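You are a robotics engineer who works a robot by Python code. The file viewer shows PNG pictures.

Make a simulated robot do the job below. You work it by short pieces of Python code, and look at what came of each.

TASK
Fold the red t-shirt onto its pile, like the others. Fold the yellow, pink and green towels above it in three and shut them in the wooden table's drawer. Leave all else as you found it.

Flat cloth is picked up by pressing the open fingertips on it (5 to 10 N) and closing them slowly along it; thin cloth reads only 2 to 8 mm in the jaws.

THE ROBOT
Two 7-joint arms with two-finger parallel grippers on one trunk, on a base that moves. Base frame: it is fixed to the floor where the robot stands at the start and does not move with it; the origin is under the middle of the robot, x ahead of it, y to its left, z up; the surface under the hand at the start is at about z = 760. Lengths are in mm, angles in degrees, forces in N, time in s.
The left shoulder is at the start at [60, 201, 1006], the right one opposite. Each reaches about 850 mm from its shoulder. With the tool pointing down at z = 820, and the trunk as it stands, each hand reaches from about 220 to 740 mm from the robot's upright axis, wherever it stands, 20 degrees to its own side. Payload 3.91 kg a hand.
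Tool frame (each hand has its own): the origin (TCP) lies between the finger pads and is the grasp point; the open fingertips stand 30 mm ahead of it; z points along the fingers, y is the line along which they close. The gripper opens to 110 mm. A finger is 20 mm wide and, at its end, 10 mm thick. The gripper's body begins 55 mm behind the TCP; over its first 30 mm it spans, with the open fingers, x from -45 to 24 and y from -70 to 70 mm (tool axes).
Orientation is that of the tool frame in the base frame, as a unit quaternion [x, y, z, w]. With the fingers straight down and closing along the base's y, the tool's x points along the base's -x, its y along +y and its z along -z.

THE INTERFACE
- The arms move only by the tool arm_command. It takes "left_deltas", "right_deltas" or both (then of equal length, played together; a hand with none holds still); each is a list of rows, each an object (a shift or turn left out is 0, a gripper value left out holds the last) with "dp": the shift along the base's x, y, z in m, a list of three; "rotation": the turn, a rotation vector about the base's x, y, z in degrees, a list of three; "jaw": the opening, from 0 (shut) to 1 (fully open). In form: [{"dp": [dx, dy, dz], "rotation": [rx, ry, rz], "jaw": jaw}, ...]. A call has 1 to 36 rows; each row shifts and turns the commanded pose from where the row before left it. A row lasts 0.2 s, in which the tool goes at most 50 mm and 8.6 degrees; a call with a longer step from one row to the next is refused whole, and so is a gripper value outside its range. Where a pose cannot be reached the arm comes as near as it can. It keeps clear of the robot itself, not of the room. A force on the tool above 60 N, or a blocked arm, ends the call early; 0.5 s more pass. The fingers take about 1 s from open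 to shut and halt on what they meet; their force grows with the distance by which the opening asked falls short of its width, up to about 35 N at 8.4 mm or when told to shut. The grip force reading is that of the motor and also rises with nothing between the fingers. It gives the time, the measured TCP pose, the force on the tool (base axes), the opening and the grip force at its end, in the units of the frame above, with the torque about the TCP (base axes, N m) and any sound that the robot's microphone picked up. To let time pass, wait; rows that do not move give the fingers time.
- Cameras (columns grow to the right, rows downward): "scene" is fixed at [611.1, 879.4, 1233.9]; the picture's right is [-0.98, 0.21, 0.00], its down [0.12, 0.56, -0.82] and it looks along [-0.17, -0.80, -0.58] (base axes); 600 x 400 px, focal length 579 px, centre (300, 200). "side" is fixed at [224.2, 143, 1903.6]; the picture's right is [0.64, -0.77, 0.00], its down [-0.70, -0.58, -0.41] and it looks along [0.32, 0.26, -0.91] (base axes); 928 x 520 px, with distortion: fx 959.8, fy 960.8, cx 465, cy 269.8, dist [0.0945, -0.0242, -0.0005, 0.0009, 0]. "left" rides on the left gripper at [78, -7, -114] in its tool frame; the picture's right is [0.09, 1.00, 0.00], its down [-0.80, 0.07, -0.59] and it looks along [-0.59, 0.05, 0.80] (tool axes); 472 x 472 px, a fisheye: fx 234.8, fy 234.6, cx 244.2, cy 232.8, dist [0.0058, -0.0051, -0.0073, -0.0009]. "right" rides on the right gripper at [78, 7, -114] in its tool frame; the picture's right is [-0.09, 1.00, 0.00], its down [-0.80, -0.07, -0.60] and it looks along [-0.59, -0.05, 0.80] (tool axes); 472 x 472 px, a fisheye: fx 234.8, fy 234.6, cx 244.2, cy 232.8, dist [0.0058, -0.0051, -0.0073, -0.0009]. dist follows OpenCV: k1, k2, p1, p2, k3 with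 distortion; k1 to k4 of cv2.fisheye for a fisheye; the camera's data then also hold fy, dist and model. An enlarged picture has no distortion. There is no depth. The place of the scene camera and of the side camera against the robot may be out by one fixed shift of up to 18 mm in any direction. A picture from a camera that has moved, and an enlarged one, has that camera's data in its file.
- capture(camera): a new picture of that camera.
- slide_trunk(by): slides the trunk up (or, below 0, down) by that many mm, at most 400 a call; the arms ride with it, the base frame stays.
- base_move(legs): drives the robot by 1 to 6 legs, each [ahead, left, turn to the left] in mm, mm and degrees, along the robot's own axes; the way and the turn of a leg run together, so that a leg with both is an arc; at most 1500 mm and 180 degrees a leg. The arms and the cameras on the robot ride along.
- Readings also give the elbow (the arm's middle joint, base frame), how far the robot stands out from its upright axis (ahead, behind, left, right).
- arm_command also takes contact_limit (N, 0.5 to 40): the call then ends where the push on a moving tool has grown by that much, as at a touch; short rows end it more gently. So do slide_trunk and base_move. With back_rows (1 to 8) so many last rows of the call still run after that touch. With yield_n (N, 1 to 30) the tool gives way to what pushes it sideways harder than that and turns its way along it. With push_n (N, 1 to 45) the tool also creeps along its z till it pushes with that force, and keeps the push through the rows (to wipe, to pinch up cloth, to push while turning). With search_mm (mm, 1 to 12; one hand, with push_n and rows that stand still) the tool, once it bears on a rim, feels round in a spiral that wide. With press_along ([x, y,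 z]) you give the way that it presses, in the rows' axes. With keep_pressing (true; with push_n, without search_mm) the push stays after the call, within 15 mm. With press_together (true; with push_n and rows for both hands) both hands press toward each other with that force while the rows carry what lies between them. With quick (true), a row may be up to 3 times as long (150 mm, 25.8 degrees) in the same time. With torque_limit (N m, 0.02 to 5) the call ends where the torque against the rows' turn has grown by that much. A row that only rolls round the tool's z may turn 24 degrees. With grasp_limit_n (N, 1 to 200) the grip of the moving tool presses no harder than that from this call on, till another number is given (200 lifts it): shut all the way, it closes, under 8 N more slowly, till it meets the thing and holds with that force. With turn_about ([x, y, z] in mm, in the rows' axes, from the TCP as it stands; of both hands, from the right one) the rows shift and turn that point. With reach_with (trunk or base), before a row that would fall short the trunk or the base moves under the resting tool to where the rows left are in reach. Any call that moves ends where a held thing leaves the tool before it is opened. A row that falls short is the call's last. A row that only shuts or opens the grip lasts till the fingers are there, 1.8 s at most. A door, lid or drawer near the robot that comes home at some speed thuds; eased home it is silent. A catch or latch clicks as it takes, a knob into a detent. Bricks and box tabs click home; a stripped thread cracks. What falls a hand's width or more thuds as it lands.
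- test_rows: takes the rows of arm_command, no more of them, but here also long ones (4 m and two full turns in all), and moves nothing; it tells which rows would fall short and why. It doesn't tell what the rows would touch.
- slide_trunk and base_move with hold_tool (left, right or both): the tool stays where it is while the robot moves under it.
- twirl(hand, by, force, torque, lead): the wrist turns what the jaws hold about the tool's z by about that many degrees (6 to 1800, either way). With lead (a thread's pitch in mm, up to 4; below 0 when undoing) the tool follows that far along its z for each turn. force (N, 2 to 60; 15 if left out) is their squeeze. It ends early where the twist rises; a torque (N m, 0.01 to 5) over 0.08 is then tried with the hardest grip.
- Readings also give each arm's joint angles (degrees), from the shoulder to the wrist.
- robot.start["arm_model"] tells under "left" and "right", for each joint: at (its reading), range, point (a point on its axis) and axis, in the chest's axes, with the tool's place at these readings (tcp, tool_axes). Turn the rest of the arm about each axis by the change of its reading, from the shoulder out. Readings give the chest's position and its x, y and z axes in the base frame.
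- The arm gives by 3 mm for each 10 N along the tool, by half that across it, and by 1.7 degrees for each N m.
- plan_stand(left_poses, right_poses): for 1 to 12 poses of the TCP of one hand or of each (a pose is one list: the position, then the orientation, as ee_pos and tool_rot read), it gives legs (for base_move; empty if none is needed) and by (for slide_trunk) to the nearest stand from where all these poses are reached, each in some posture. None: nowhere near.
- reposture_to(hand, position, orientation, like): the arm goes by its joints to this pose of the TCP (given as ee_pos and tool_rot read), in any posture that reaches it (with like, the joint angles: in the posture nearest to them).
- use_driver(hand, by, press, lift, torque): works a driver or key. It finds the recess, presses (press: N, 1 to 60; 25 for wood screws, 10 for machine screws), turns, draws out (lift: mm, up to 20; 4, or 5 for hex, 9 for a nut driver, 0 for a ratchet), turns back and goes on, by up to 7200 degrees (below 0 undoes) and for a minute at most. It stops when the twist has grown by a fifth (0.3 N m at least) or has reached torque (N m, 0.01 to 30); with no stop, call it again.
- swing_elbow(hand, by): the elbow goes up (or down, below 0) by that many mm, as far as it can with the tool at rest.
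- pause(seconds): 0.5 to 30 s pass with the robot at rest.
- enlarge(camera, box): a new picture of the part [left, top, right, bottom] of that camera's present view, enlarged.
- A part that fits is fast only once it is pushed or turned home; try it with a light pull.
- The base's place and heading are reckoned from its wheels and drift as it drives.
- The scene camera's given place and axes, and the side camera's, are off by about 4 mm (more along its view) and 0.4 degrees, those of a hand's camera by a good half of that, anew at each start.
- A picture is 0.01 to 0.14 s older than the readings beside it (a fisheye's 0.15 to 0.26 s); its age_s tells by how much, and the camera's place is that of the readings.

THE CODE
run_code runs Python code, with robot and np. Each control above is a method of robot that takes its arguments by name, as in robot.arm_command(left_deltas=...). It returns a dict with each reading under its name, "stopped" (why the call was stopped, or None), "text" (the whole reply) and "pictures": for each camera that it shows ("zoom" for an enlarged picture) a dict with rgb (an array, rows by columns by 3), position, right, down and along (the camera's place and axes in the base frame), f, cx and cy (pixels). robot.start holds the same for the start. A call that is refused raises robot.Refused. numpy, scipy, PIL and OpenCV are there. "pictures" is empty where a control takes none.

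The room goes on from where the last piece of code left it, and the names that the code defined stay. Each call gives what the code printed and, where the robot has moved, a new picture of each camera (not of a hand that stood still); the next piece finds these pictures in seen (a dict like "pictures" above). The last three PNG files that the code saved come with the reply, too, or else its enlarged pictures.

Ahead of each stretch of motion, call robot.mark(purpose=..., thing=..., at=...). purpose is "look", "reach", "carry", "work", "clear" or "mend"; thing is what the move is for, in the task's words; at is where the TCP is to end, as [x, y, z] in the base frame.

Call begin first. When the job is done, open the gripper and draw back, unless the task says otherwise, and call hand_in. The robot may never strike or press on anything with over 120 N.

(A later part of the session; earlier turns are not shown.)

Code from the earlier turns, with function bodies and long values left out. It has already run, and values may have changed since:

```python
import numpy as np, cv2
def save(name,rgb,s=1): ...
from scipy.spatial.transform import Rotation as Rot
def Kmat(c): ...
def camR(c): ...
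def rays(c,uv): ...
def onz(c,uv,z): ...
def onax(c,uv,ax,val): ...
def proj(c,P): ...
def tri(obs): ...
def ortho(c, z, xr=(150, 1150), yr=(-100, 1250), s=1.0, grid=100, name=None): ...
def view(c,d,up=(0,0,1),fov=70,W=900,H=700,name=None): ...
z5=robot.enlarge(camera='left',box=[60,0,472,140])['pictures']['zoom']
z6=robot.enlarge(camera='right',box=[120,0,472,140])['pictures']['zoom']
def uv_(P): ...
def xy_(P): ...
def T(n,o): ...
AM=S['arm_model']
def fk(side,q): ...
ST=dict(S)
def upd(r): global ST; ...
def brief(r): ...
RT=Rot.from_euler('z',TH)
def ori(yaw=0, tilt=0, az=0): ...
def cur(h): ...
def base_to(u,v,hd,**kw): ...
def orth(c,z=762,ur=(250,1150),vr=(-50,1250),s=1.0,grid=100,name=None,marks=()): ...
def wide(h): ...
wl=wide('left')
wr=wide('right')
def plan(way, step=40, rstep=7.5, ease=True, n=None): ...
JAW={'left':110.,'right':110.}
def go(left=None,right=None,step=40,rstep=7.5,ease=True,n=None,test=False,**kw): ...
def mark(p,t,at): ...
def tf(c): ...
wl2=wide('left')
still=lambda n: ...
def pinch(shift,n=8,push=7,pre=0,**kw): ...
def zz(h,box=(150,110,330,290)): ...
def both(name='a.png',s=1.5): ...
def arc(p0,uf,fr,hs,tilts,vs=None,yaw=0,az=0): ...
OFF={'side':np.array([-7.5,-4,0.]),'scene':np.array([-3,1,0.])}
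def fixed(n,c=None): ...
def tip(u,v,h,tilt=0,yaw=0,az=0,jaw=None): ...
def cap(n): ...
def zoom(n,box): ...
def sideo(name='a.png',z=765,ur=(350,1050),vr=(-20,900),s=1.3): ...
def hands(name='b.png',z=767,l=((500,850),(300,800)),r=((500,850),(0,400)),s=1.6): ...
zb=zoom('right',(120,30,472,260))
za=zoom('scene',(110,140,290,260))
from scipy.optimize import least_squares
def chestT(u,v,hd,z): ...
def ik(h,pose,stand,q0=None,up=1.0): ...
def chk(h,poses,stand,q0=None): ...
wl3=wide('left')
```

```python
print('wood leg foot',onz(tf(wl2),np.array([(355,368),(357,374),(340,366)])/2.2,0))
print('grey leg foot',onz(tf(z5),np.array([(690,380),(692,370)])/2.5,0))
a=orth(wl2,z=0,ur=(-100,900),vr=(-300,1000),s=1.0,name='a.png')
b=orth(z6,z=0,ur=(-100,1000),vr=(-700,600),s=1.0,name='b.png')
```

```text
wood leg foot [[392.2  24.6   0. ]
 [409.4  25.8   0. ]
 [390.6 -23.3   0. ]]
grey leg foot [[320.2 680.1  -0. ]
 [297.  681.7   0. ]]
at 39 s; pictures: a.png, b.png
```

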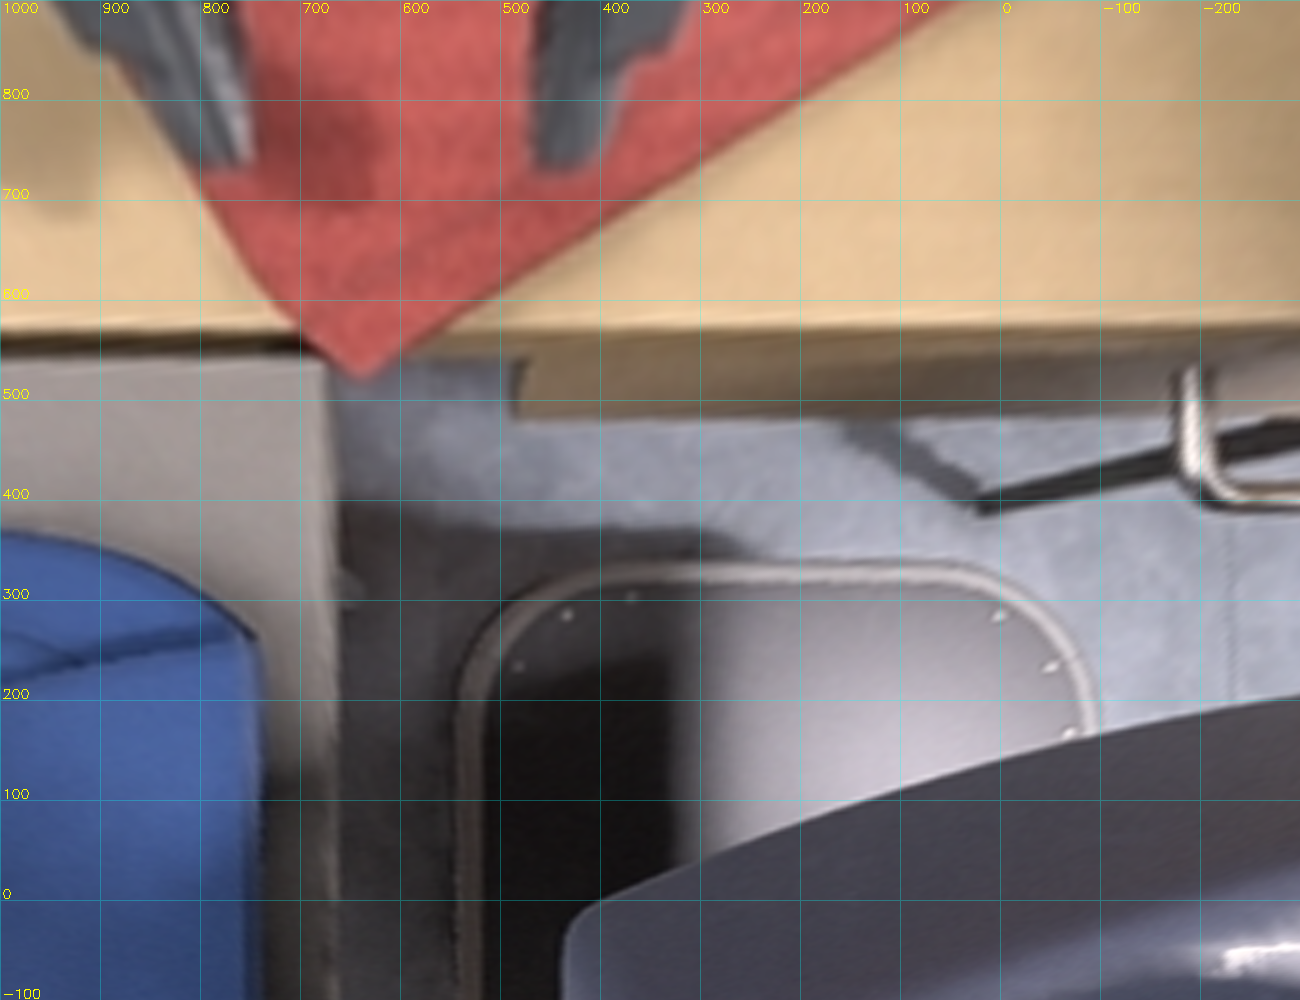

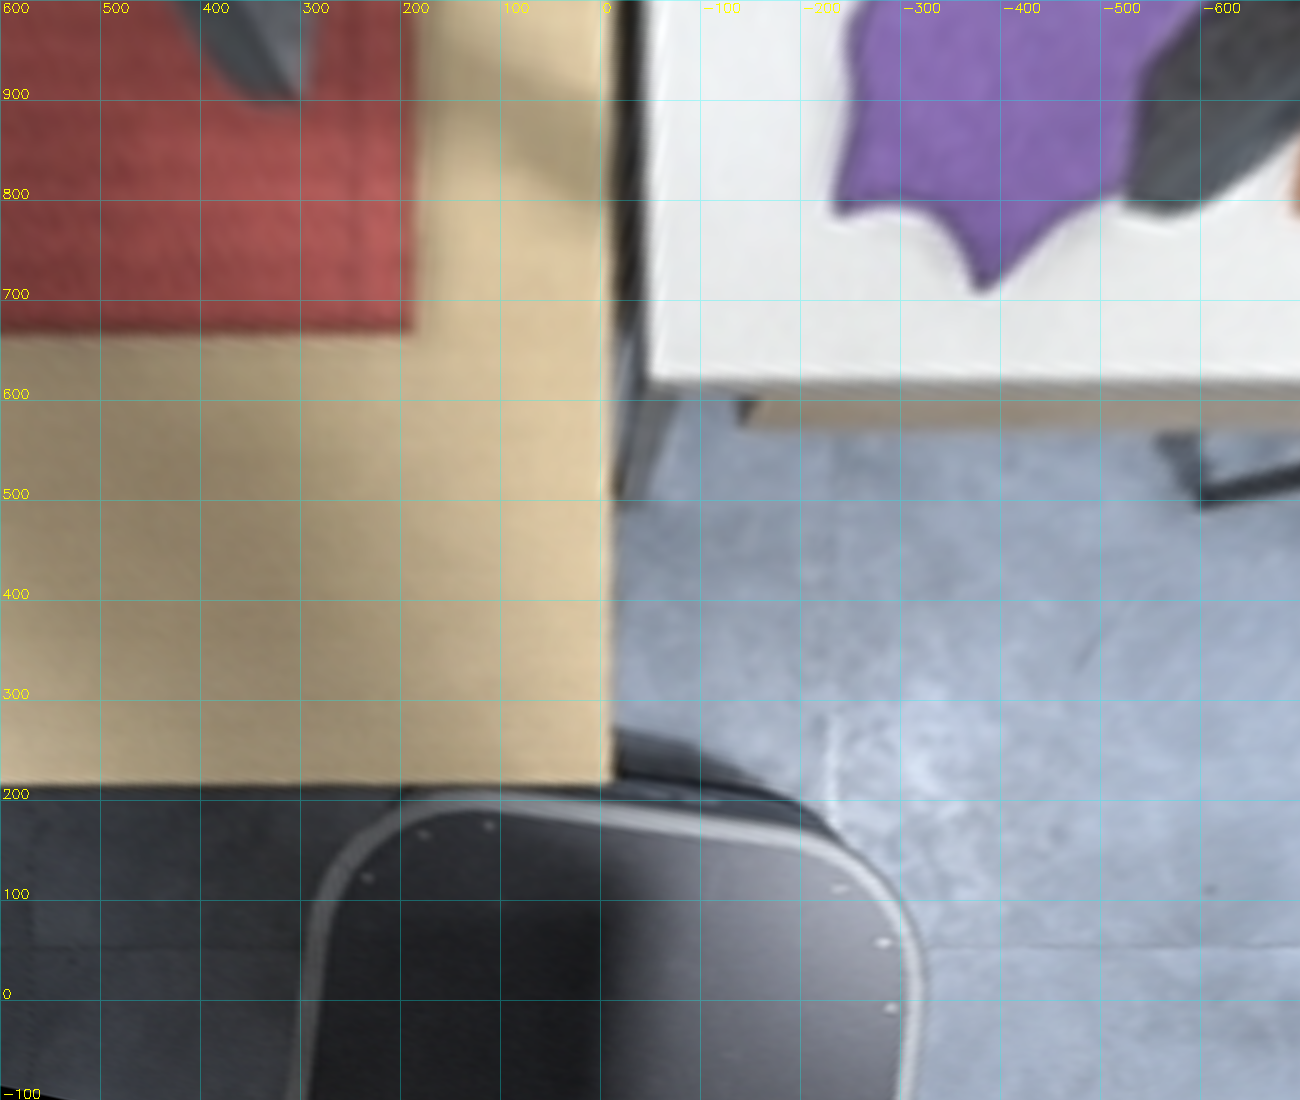

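```python
mark('reach','red t-shirt',tip(1050,569,28,35)[0])
r=brief(robot.slide_trunk(by=80))
du,dv=245-78.4,322-307.6
L=[tip(1048-du,569-dv,30,35,jaw=36)]; R_=[tip(938-du,76-dv,30,35,jaw=34)]
r=go(L,R_)
r=base_to(245,322,0)
a=orth(cap('left'),ur=(900,1130),vr=(420,720),s=2.4,grid=50,marks=[cur('left')[0]])
b=orth(cap('right'),ur=(800,1030),vr=(-30,230),s=2.4,grid=50,marks=[cur('right')[0]])
save('a.png',np.hstack([a,b]))
wl4=wide('left'); wr4=wide('right'); save('b.png',np.hstack([wl4['rgb'],wr4['rgb']]),1.7)
```

```text
t 40.7 stopped None
  left uv [776.3 572.6 877.5] F [ 0.6 -0.7  0.5] w 14.0 gf 0.0 elb [ 436.6  600.6 1218. ] q [  8.  62.   4.  55. -29.  46.   7.]
  right uv [626.6  87.2 877. ] F [ 0.1 -0.2  0.1] w 23.2 gf 0.1 elb [ 391.3   51.  1304.1] q [ -6.  49. -12.  87. -17.  41.  10.]
  base uv [ 78.4 307.6] hd -0.2 chest z 1085.4
t 42.6 stopped None
  left uv [864.4 554.5 817.4] F [ 1.2 -1.2  0. ] w 36.6 gf 0.2 elb [ 467.6  574.6 1132. ] q [  8.  78.   2.  39. -31.  28.   8.]
  right uv [754.6  62.  817.7] F [0. 0. 0.] w 34.2 gf 0.0 elb [ 439.7   59.1 1232. ] q [ -1.  63. -16.  78. -20.   4.  12.]
  base uv [ 78.4 307.6] hd -0.2 chest z 1085.3
  | left joints allow a turn about the tool's z of: [190.0, -190.0] / right joints allow a turn about the tool's z of: [240.0, -230.0]
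leg [166.6  14.7   0.2]
t 44.5 stopped None
  left uv [1029.5  571.1  817.1] F [ 1.5 -1.3  0.1] w 36.6 gf 0.0 elb [ 632.8  590.3 1132. ] q [  8.  79.   2.  38. -31.  28.   8.]
  right uv [921.   78.2 817.4] F [0.3 0.  0. ] w 34.2 gf 0.1 elb [ 605.8   73.7 1232. ] q [ -1.  63. -16.  77. -20.   4.  12.]
  base uv [244.2 321.8] hd 0.3 chest z 1085.3
at 44 s; pictures: scene, right, left, side, a.png, b.png
```

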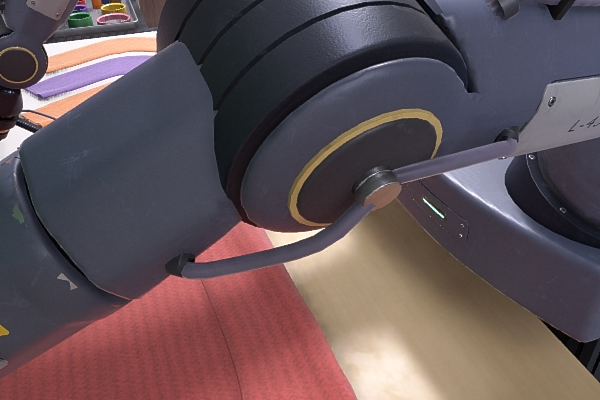

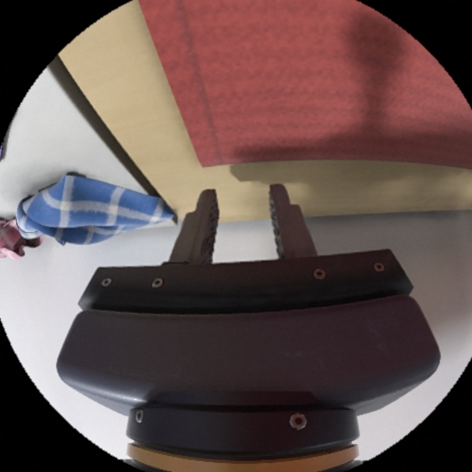

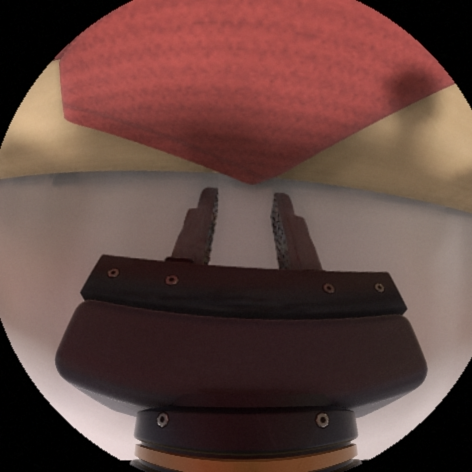

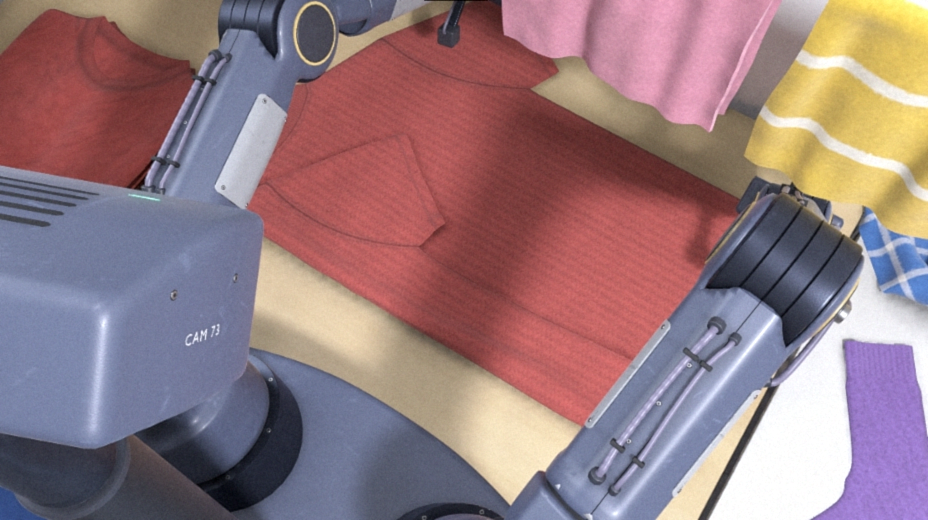

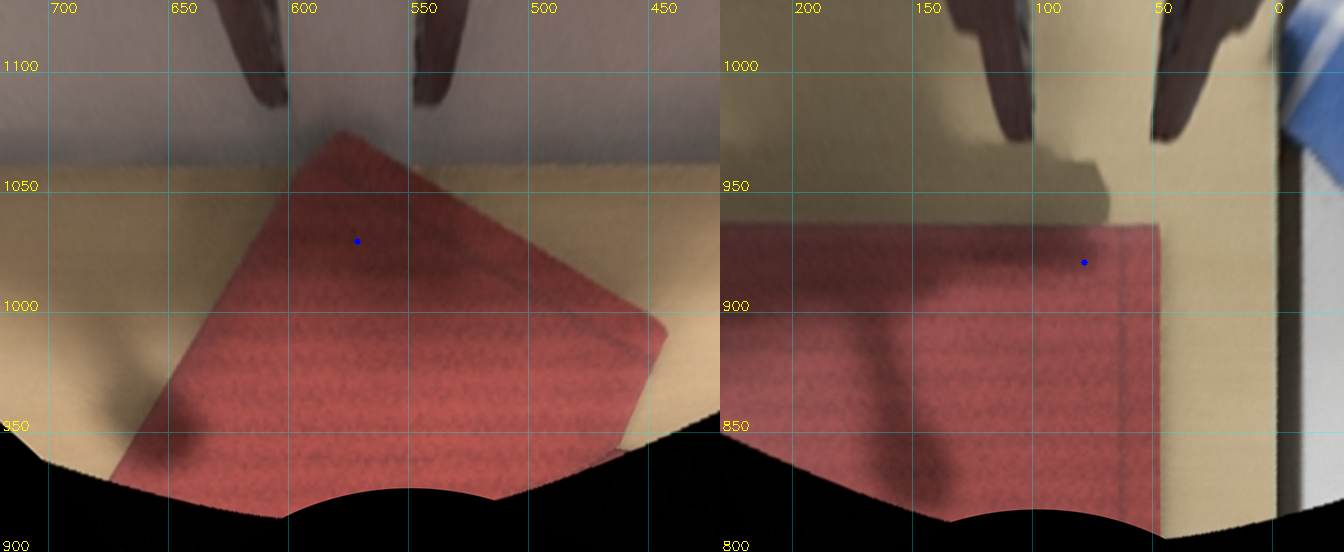

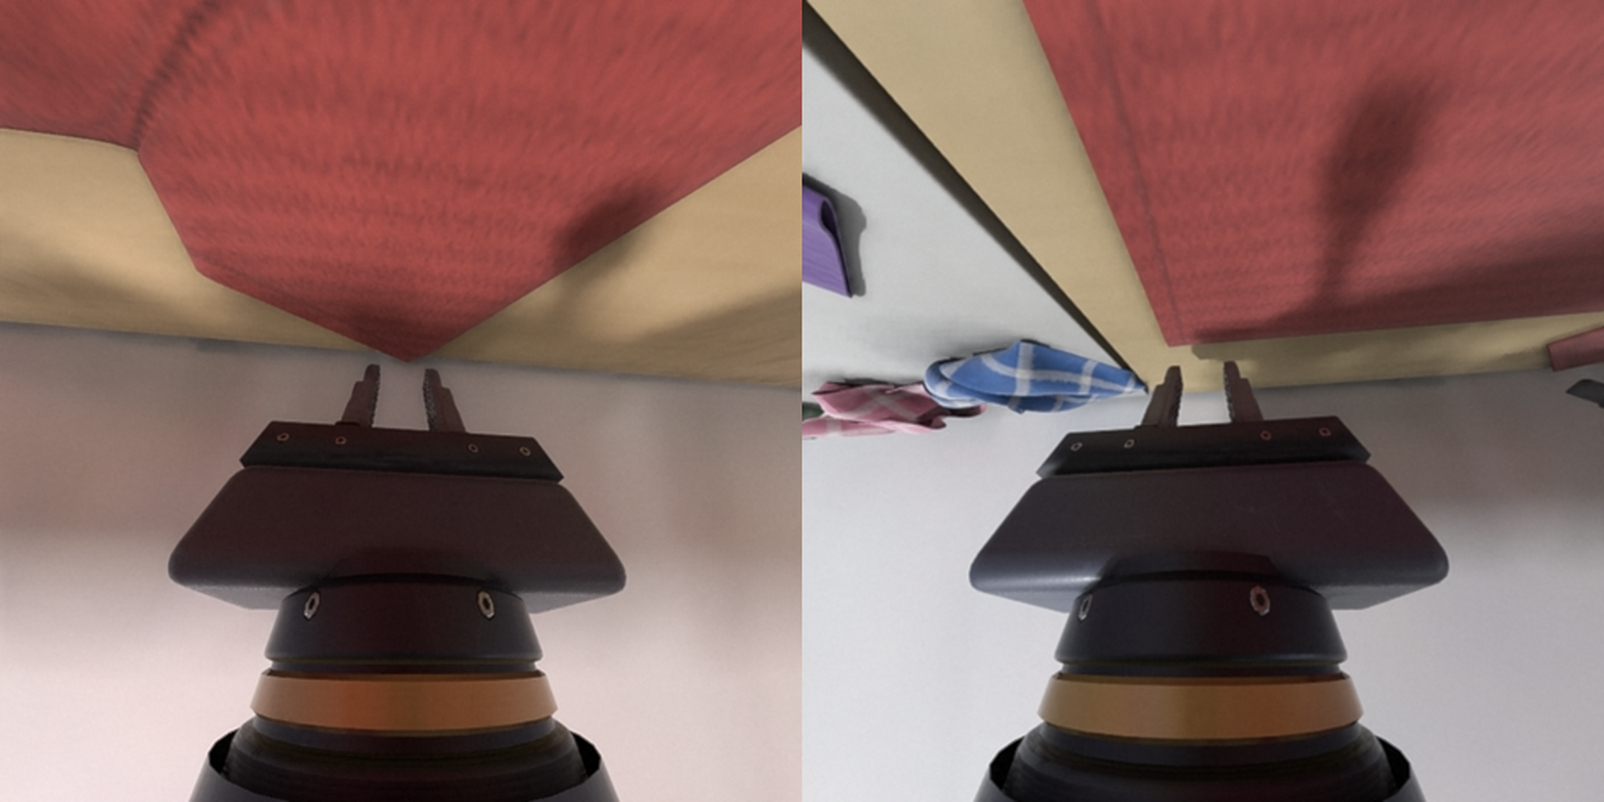

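```python
mark('reach','red t-shirt',tip(1051,570,5,35)[0])
r=go([tip(1051,570,9,35)],[tip(932,77,9,35)],step=12)
DOWN=[0,0,-1]
r=brief(robot.arm_command(left_deltas=still(5),right_deltas=still(5),push_n=7,press_along=DOWN))
both('b.png')
r=pinch({'left':(0,0,0),'right':(0,12,0)},press_along=DOWN)
both()
```

```text
t 45.5 stopped None
  left uv [1033.7  570.3  795.7] F [ 1.4 -1.2  0.3] w 36.6 gf 0.1 elb [ 636.3  585.8 1108. ] q [  9.  83.   3.  34. -30.  28.   7.]
  right uv [914.7  77.  796.1] F [0.1 0.2 0.2] w 34.2 gf 0.1 elb [ 612.1   75.9 1219. ] q [ -1.  66. -17.  78. -20.   1.  12.]
  base uv [244.4 321.9] hd 0.3 chest z 1085.4
  | left joints allow a turn about the tool's z of: [190.0, -190.0] / right joints allow a turn about the tool's z of: [340.0, -240.0]
t 46.6 stopped None
  left uv [1033.7  570.2  793.1] F [ 0.2 -1.4  8. ] w 36.2 gf 0.0 elb [ 636.3  585.8 1104. ] q [  9.  83.   3.  33. -30.  28.   6.]
  right uv [914.4  76.9 792.2] F [-1.1 -0.2  7.2] w 34.2 gf 0.1 elb [ 613.2   76.8 1215. ] q [ -1.  66. -17.  77. -20.   0.  12.]
  base uv [244.2 321.8] hd 0.3 chest z 1085.5
  | left joints allow a turn about the tool's z of: [190.0, -190.0] / right joints allow a turn about the tool's z of: [340.0, -330.0]
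t 49.0 stopped None
  left uv [1034.2  570.   793. ] F [ 0.9 -1.7  6.9] w 3.6 gf 6.9 elb [ 636.3  585.8 1105. ] q [  9.  83.   3.  34. -30.  27.   7.]
  right uv [915.1  87.9 792.3] F [-0.3 -1.6  7.3] w 2.8 gf 7.6 elb [ 614.6   87.7 1216. ] q [ -3.  67. -18.  78. -19.   0.  13.]
  base uv [244.3 321.8] hd 0.3 chest z 1085.4
  | left joints allow a turn about the tool's z of: [190.0, -190.0] / right joints allow a turn about the tool's z of: [340.0, -330.0]
at 49 s; pictures: scene, right, left, side, b.png, a.png
```

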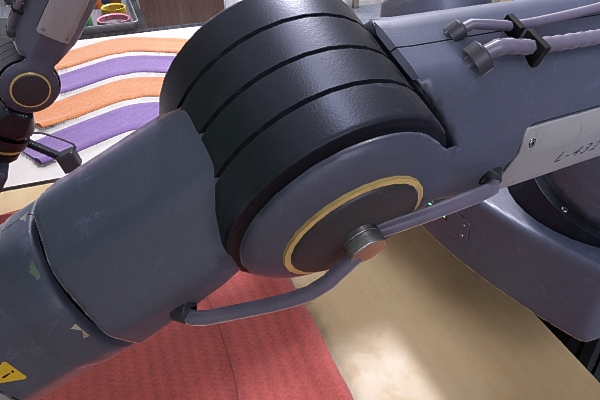

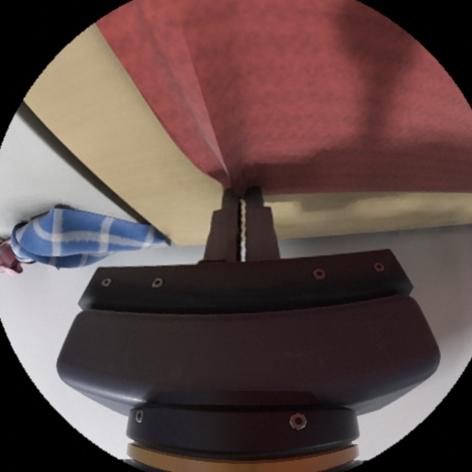

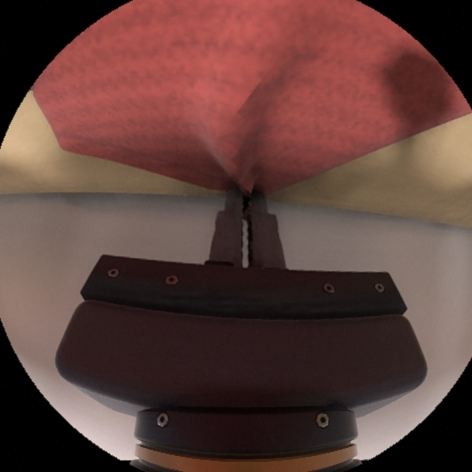

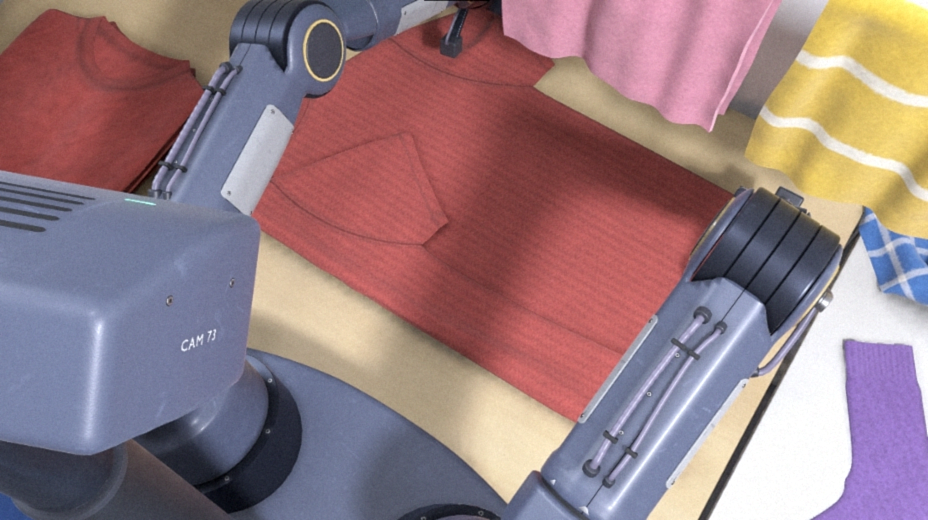

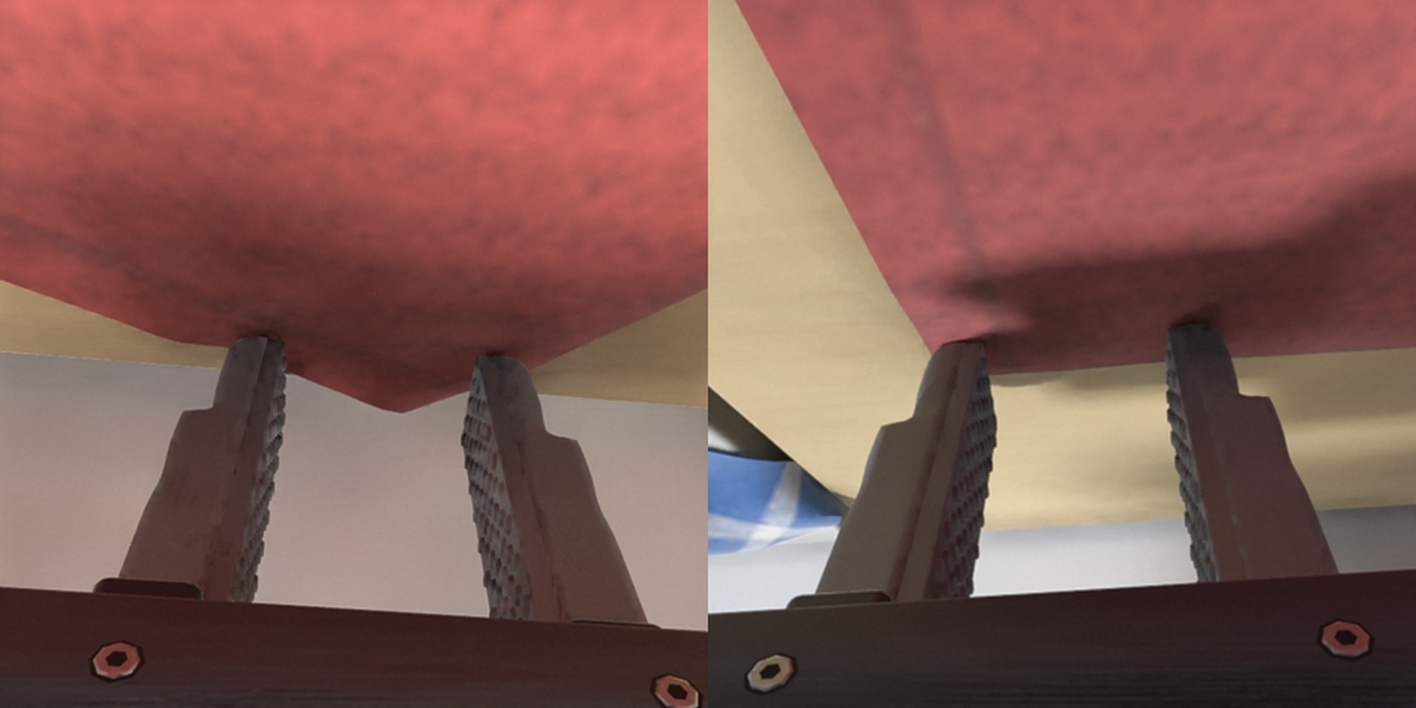

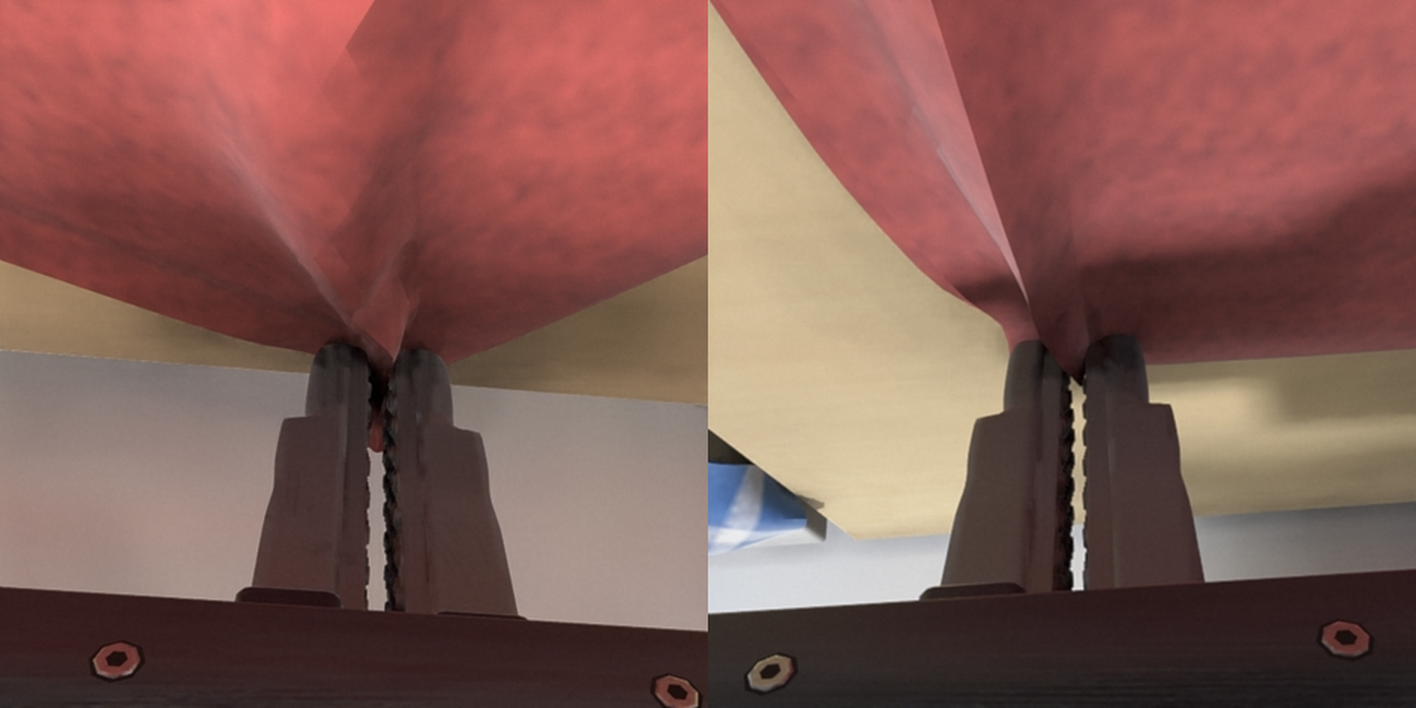

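```python
L=[tip(1005,570,48,47),tip(940,570,105,56),tip(834,570,166,60),tip(760,570,100,58),tip(696,570,38,52)]
R_=[tip(912,88,22,42),tip(882,88,42,49),tip(838,88,60,55),tip(816,88,45,54),tip(803,88,32,50)]
go(L,R_,step=26,test=True)
mark('work','red t-shirt',L[-1][0])
r=go(L,R_,step=26)
OFF['side']=np.array([-14.,-4,0])
sideo(ur=(400,1000))
hands(l=((600,950),(350,800)),r=((650,950),(0,350)))
```

```text
19 rows: every row is in reach
t 53.4 stopped None
  left uv [670.8 569.7 815.4] F [ 2.  -1.3  0.1] w 3.6 gf 6.7 elb [ 607.3  514.9 1235. ] q [-11.  66. -36. 135. -12. -71.  10.]
  right uv [778.8  89.1 810.7] F [0.1 0.3 0. ] w 2.4 gf 6.2 elb [ 598.5  129.  1252. ] q [-13.  63. -31. 116.  -9. -46.  10.]
  base uv [244.3 321.8] hd 0.3 chest z 1085.1
  | left joints allow a turn about the tool's z of: [250.0, -310.0] / right joints allow a turn about the tool's z of: [310.0, -260.0]
at 54 s; pictures: scene, right, left, side, a.png, b.png
```

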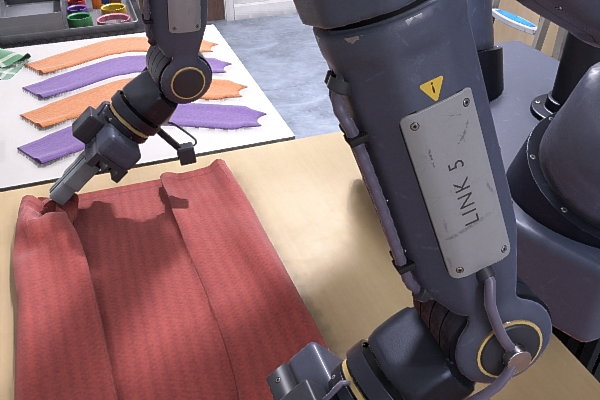

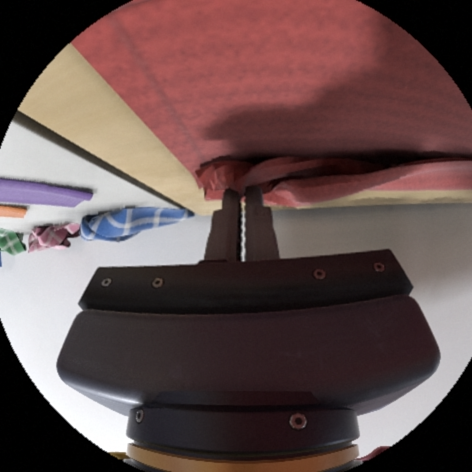

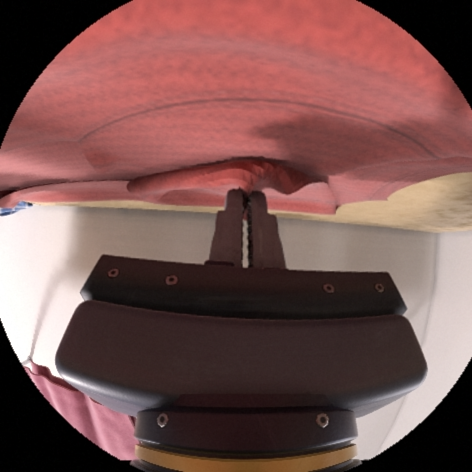

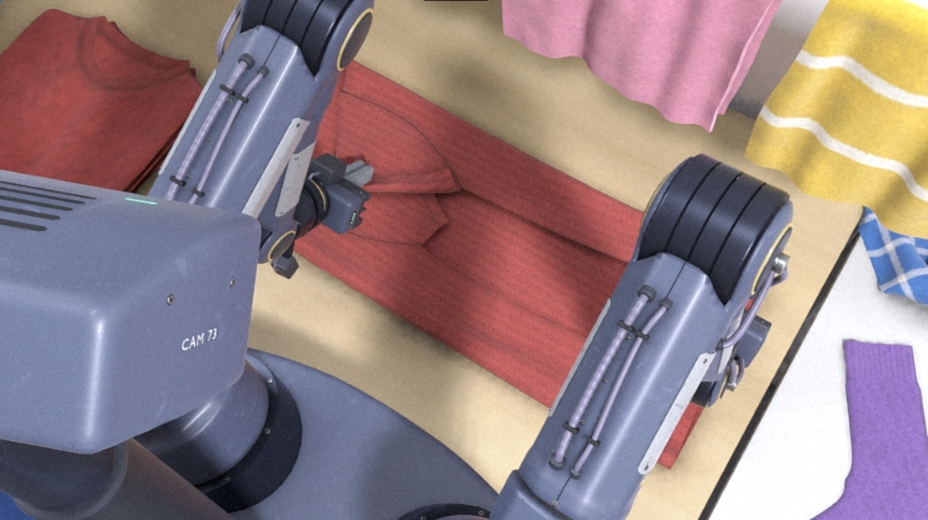

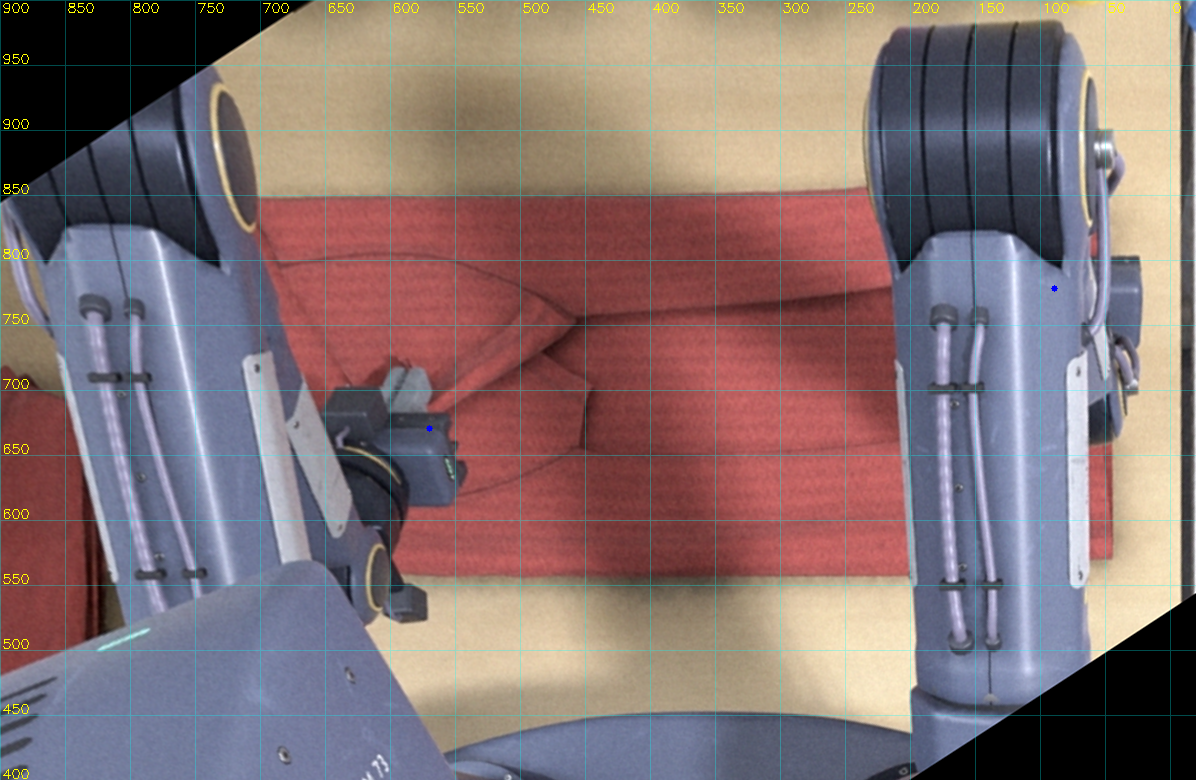

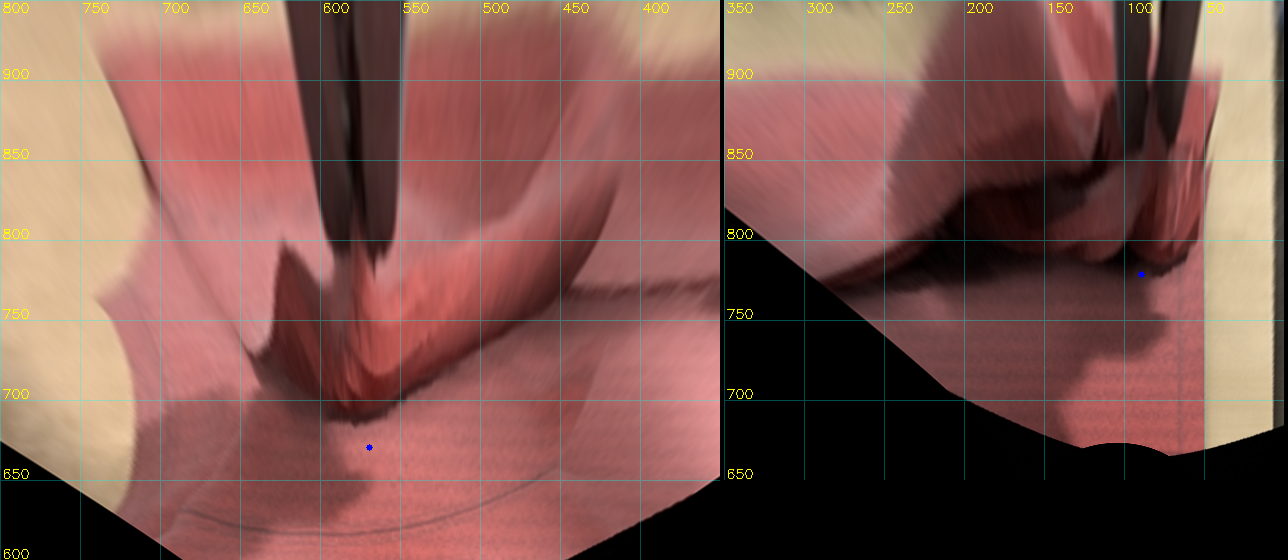

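```python
mark('work','red t-shirt',tip(668,570,30,50)[0])
r=go([tip(669,570,31,50)],[tip(765,88,28,48)],step=14)
r=brief(robot.arm_command(left_deltas=[{'jaw':36/110}],right_deltas=[{'jaw':36/110}])); JAW.update(left=36.,right=36.)
sideo(ur=(400,1000))
both('b.png')
za=zoom('scene',(0,150,180,270)); save('c.png',za['rgb'],1.4)
```

```text
t 54.9 stopped None
  left uv [646.3 570.  812.5] F [ 1.8 -1.3  0.1] w 3.6 gf 7.2 elb [ 612.4  515.3 1225. ] q [-10.  68. -36. 138. -12. -74.  10.]
  right uv [742.6  87.5 810. ] F [ 0.3  0.6 -0.1] w 2.4 gf 6.2 elb [ 595.2  126.4 1258. ] q [-13.  62. -31. 122.  -9. -50.  10.]
  base uv [244.3 321.8] hd 0.3 chest z 1085.1
  | left joints allow a turn about the tool's z of: [250.0, -310.0] / right joints allow a turn about the tool's z of: [310.0, -260.0]
t 55.8 stopped None
  left uv [646.2 570.3 812.9] F [ 1.5 -1.5  0. ] w 35.6 gf 0.0 elb [ 612.4  515.3 1226. ] q [-10.  67. -36. 138. -13. -74.  11.]
  right uv [742.9  87.9 810.3] F [0.2 0.4 0. ] w 36.4 gf 0.0 elb [ 595.2  126.4 1258. ] q [-13.  62. -31. 122.  -9. -50.  10.]
  base uv [244.3 321.8] hd 0.3 chest z 1085.1
  | left joints allow a turn about the tool's z of: [250.0, -310.0] / right joints allow a turn about the tool's z of: [310.0, -260.0]
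at 56 s; pictures: scene, right, left, side, a.png, b.png, c.png
```

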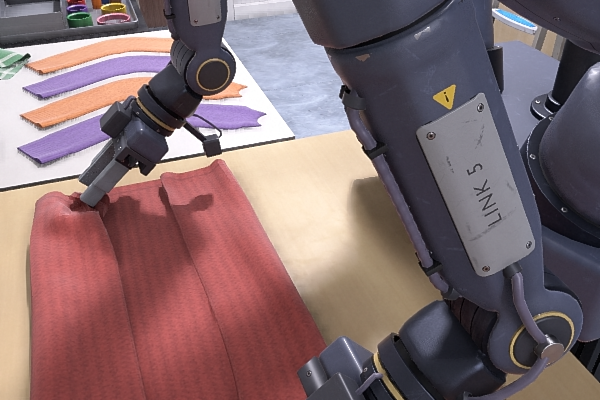

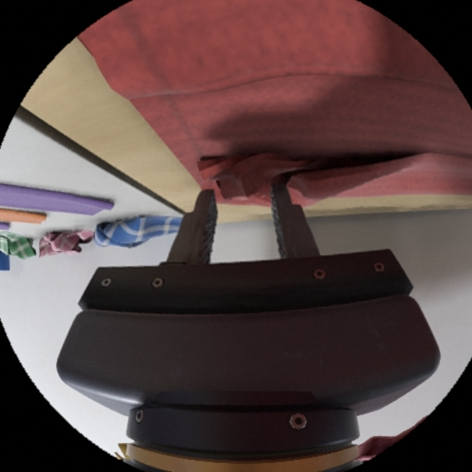

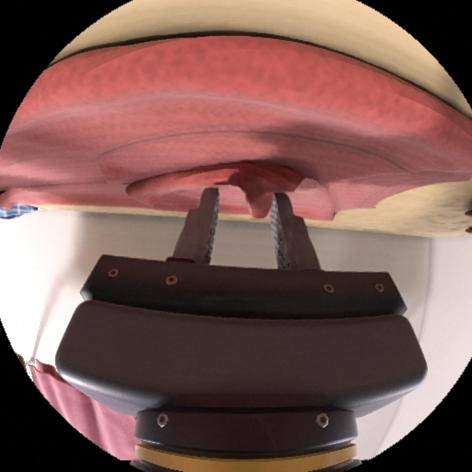

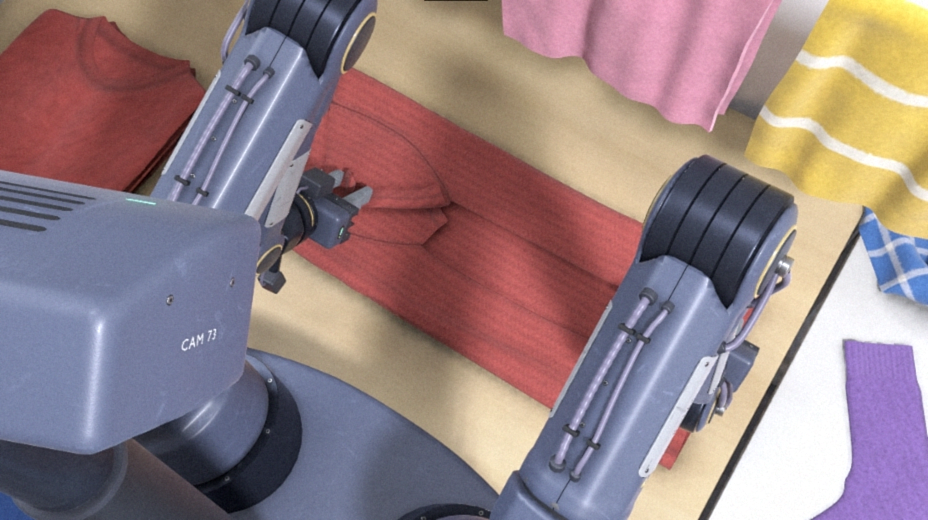

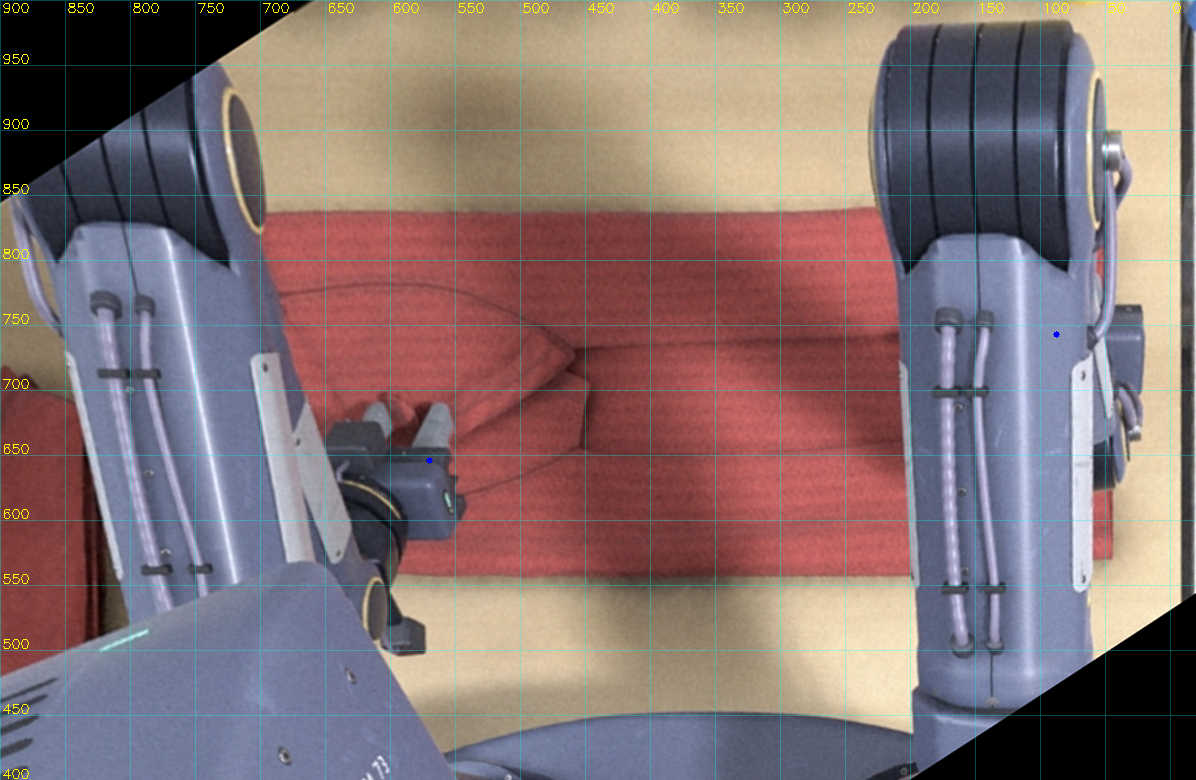

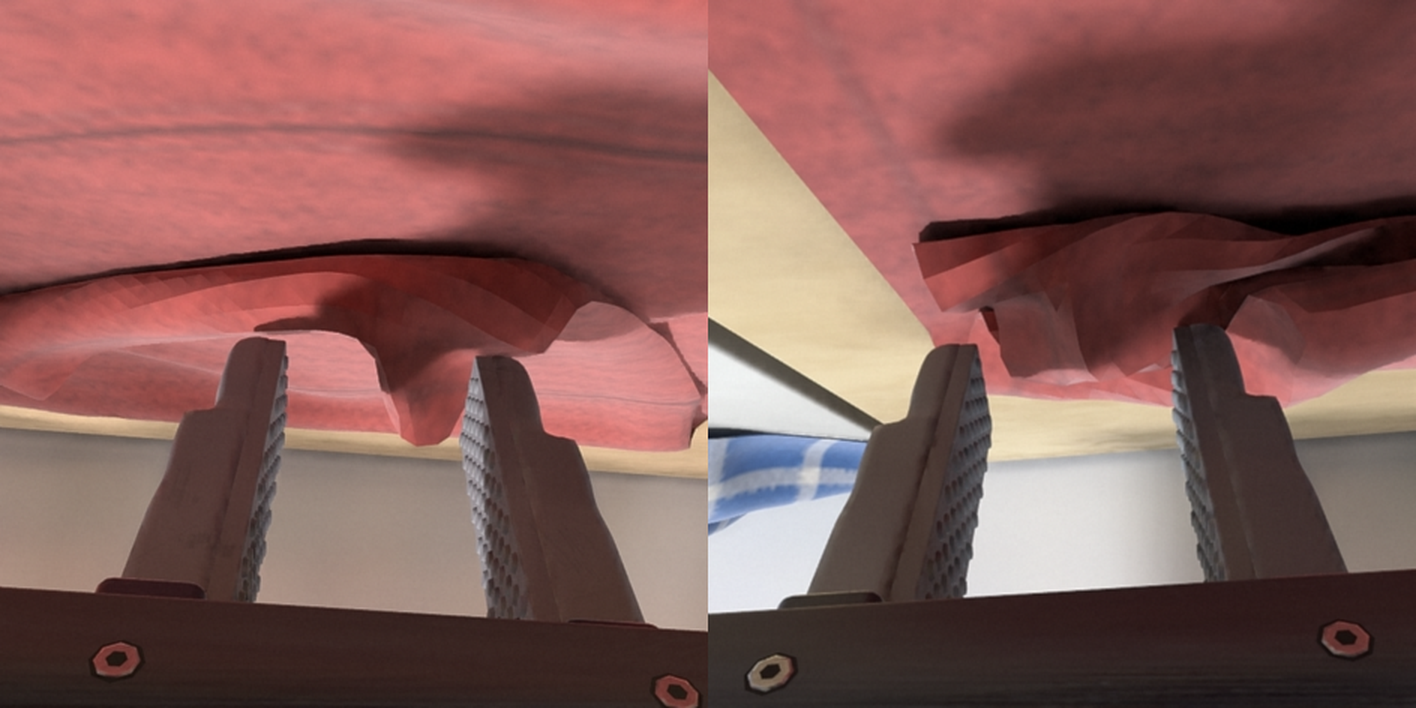

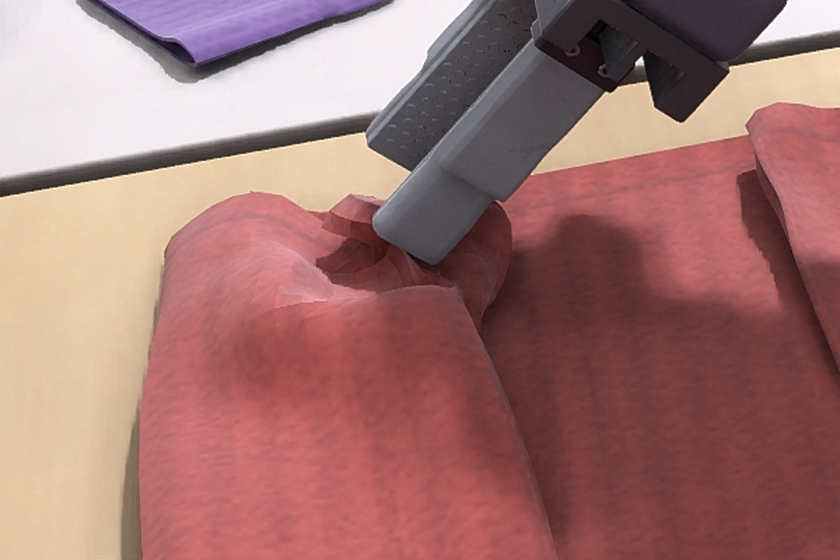

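```python
mark('work','red t-shirt',tip(595,574,13,12)[0])
L=[tip(680,572,52,40,jaw=30),tip(720,574,42,27,jaw=14),tip(718,574,15,20),tip(660,574,13,15),tip(598,574,12,10)]
R_=[tip(772,88,50,40,jaw=30),tip(803,88,41,27,jaw=16),tip(801,88,20,20),tip(760,84,15,15),tip(716,80,13,10)]
go(L,R_,step=18,test=True)
r=go(L,R_,step=18)
sideo(ur=(400,1000))
hands(l=((480,830),(350,800)),r=((550,900),(0,350)),z=769)
za=zoom('scene',(0,130,270,310)); save('c.png',za['rgb'],1.4)
```

```text
13 rows: every row is in reach
t 58.9 stopped None
  left uv [592.4 573.7 804. ] F [ 0.4 -0.3  0.4] w 13.6 gf 0.1 elb [ 547.9  555.5 1318. ] q [-11.  47. -32. 132. -30. -10.  20.]
  right uv [711.3  80.  805.2] F [ 0.1 -0.1  0.1] w 15.6 gf 0.0 elb [ 562.    70.1 1299. ] q [ -6.  50. -20. 109. -19.  11.  11.]
  base uv [244.3 321.8] hd 0.3 chest z 1085.1
  | left joints allow a turn about the tool's z of: [270.0, -310.0] / right joints allow a turn about the tool's z of: [240.0, -230.0]
at 59 s; pictures: scene, right, left, side, a.png, b.png, c.png
```

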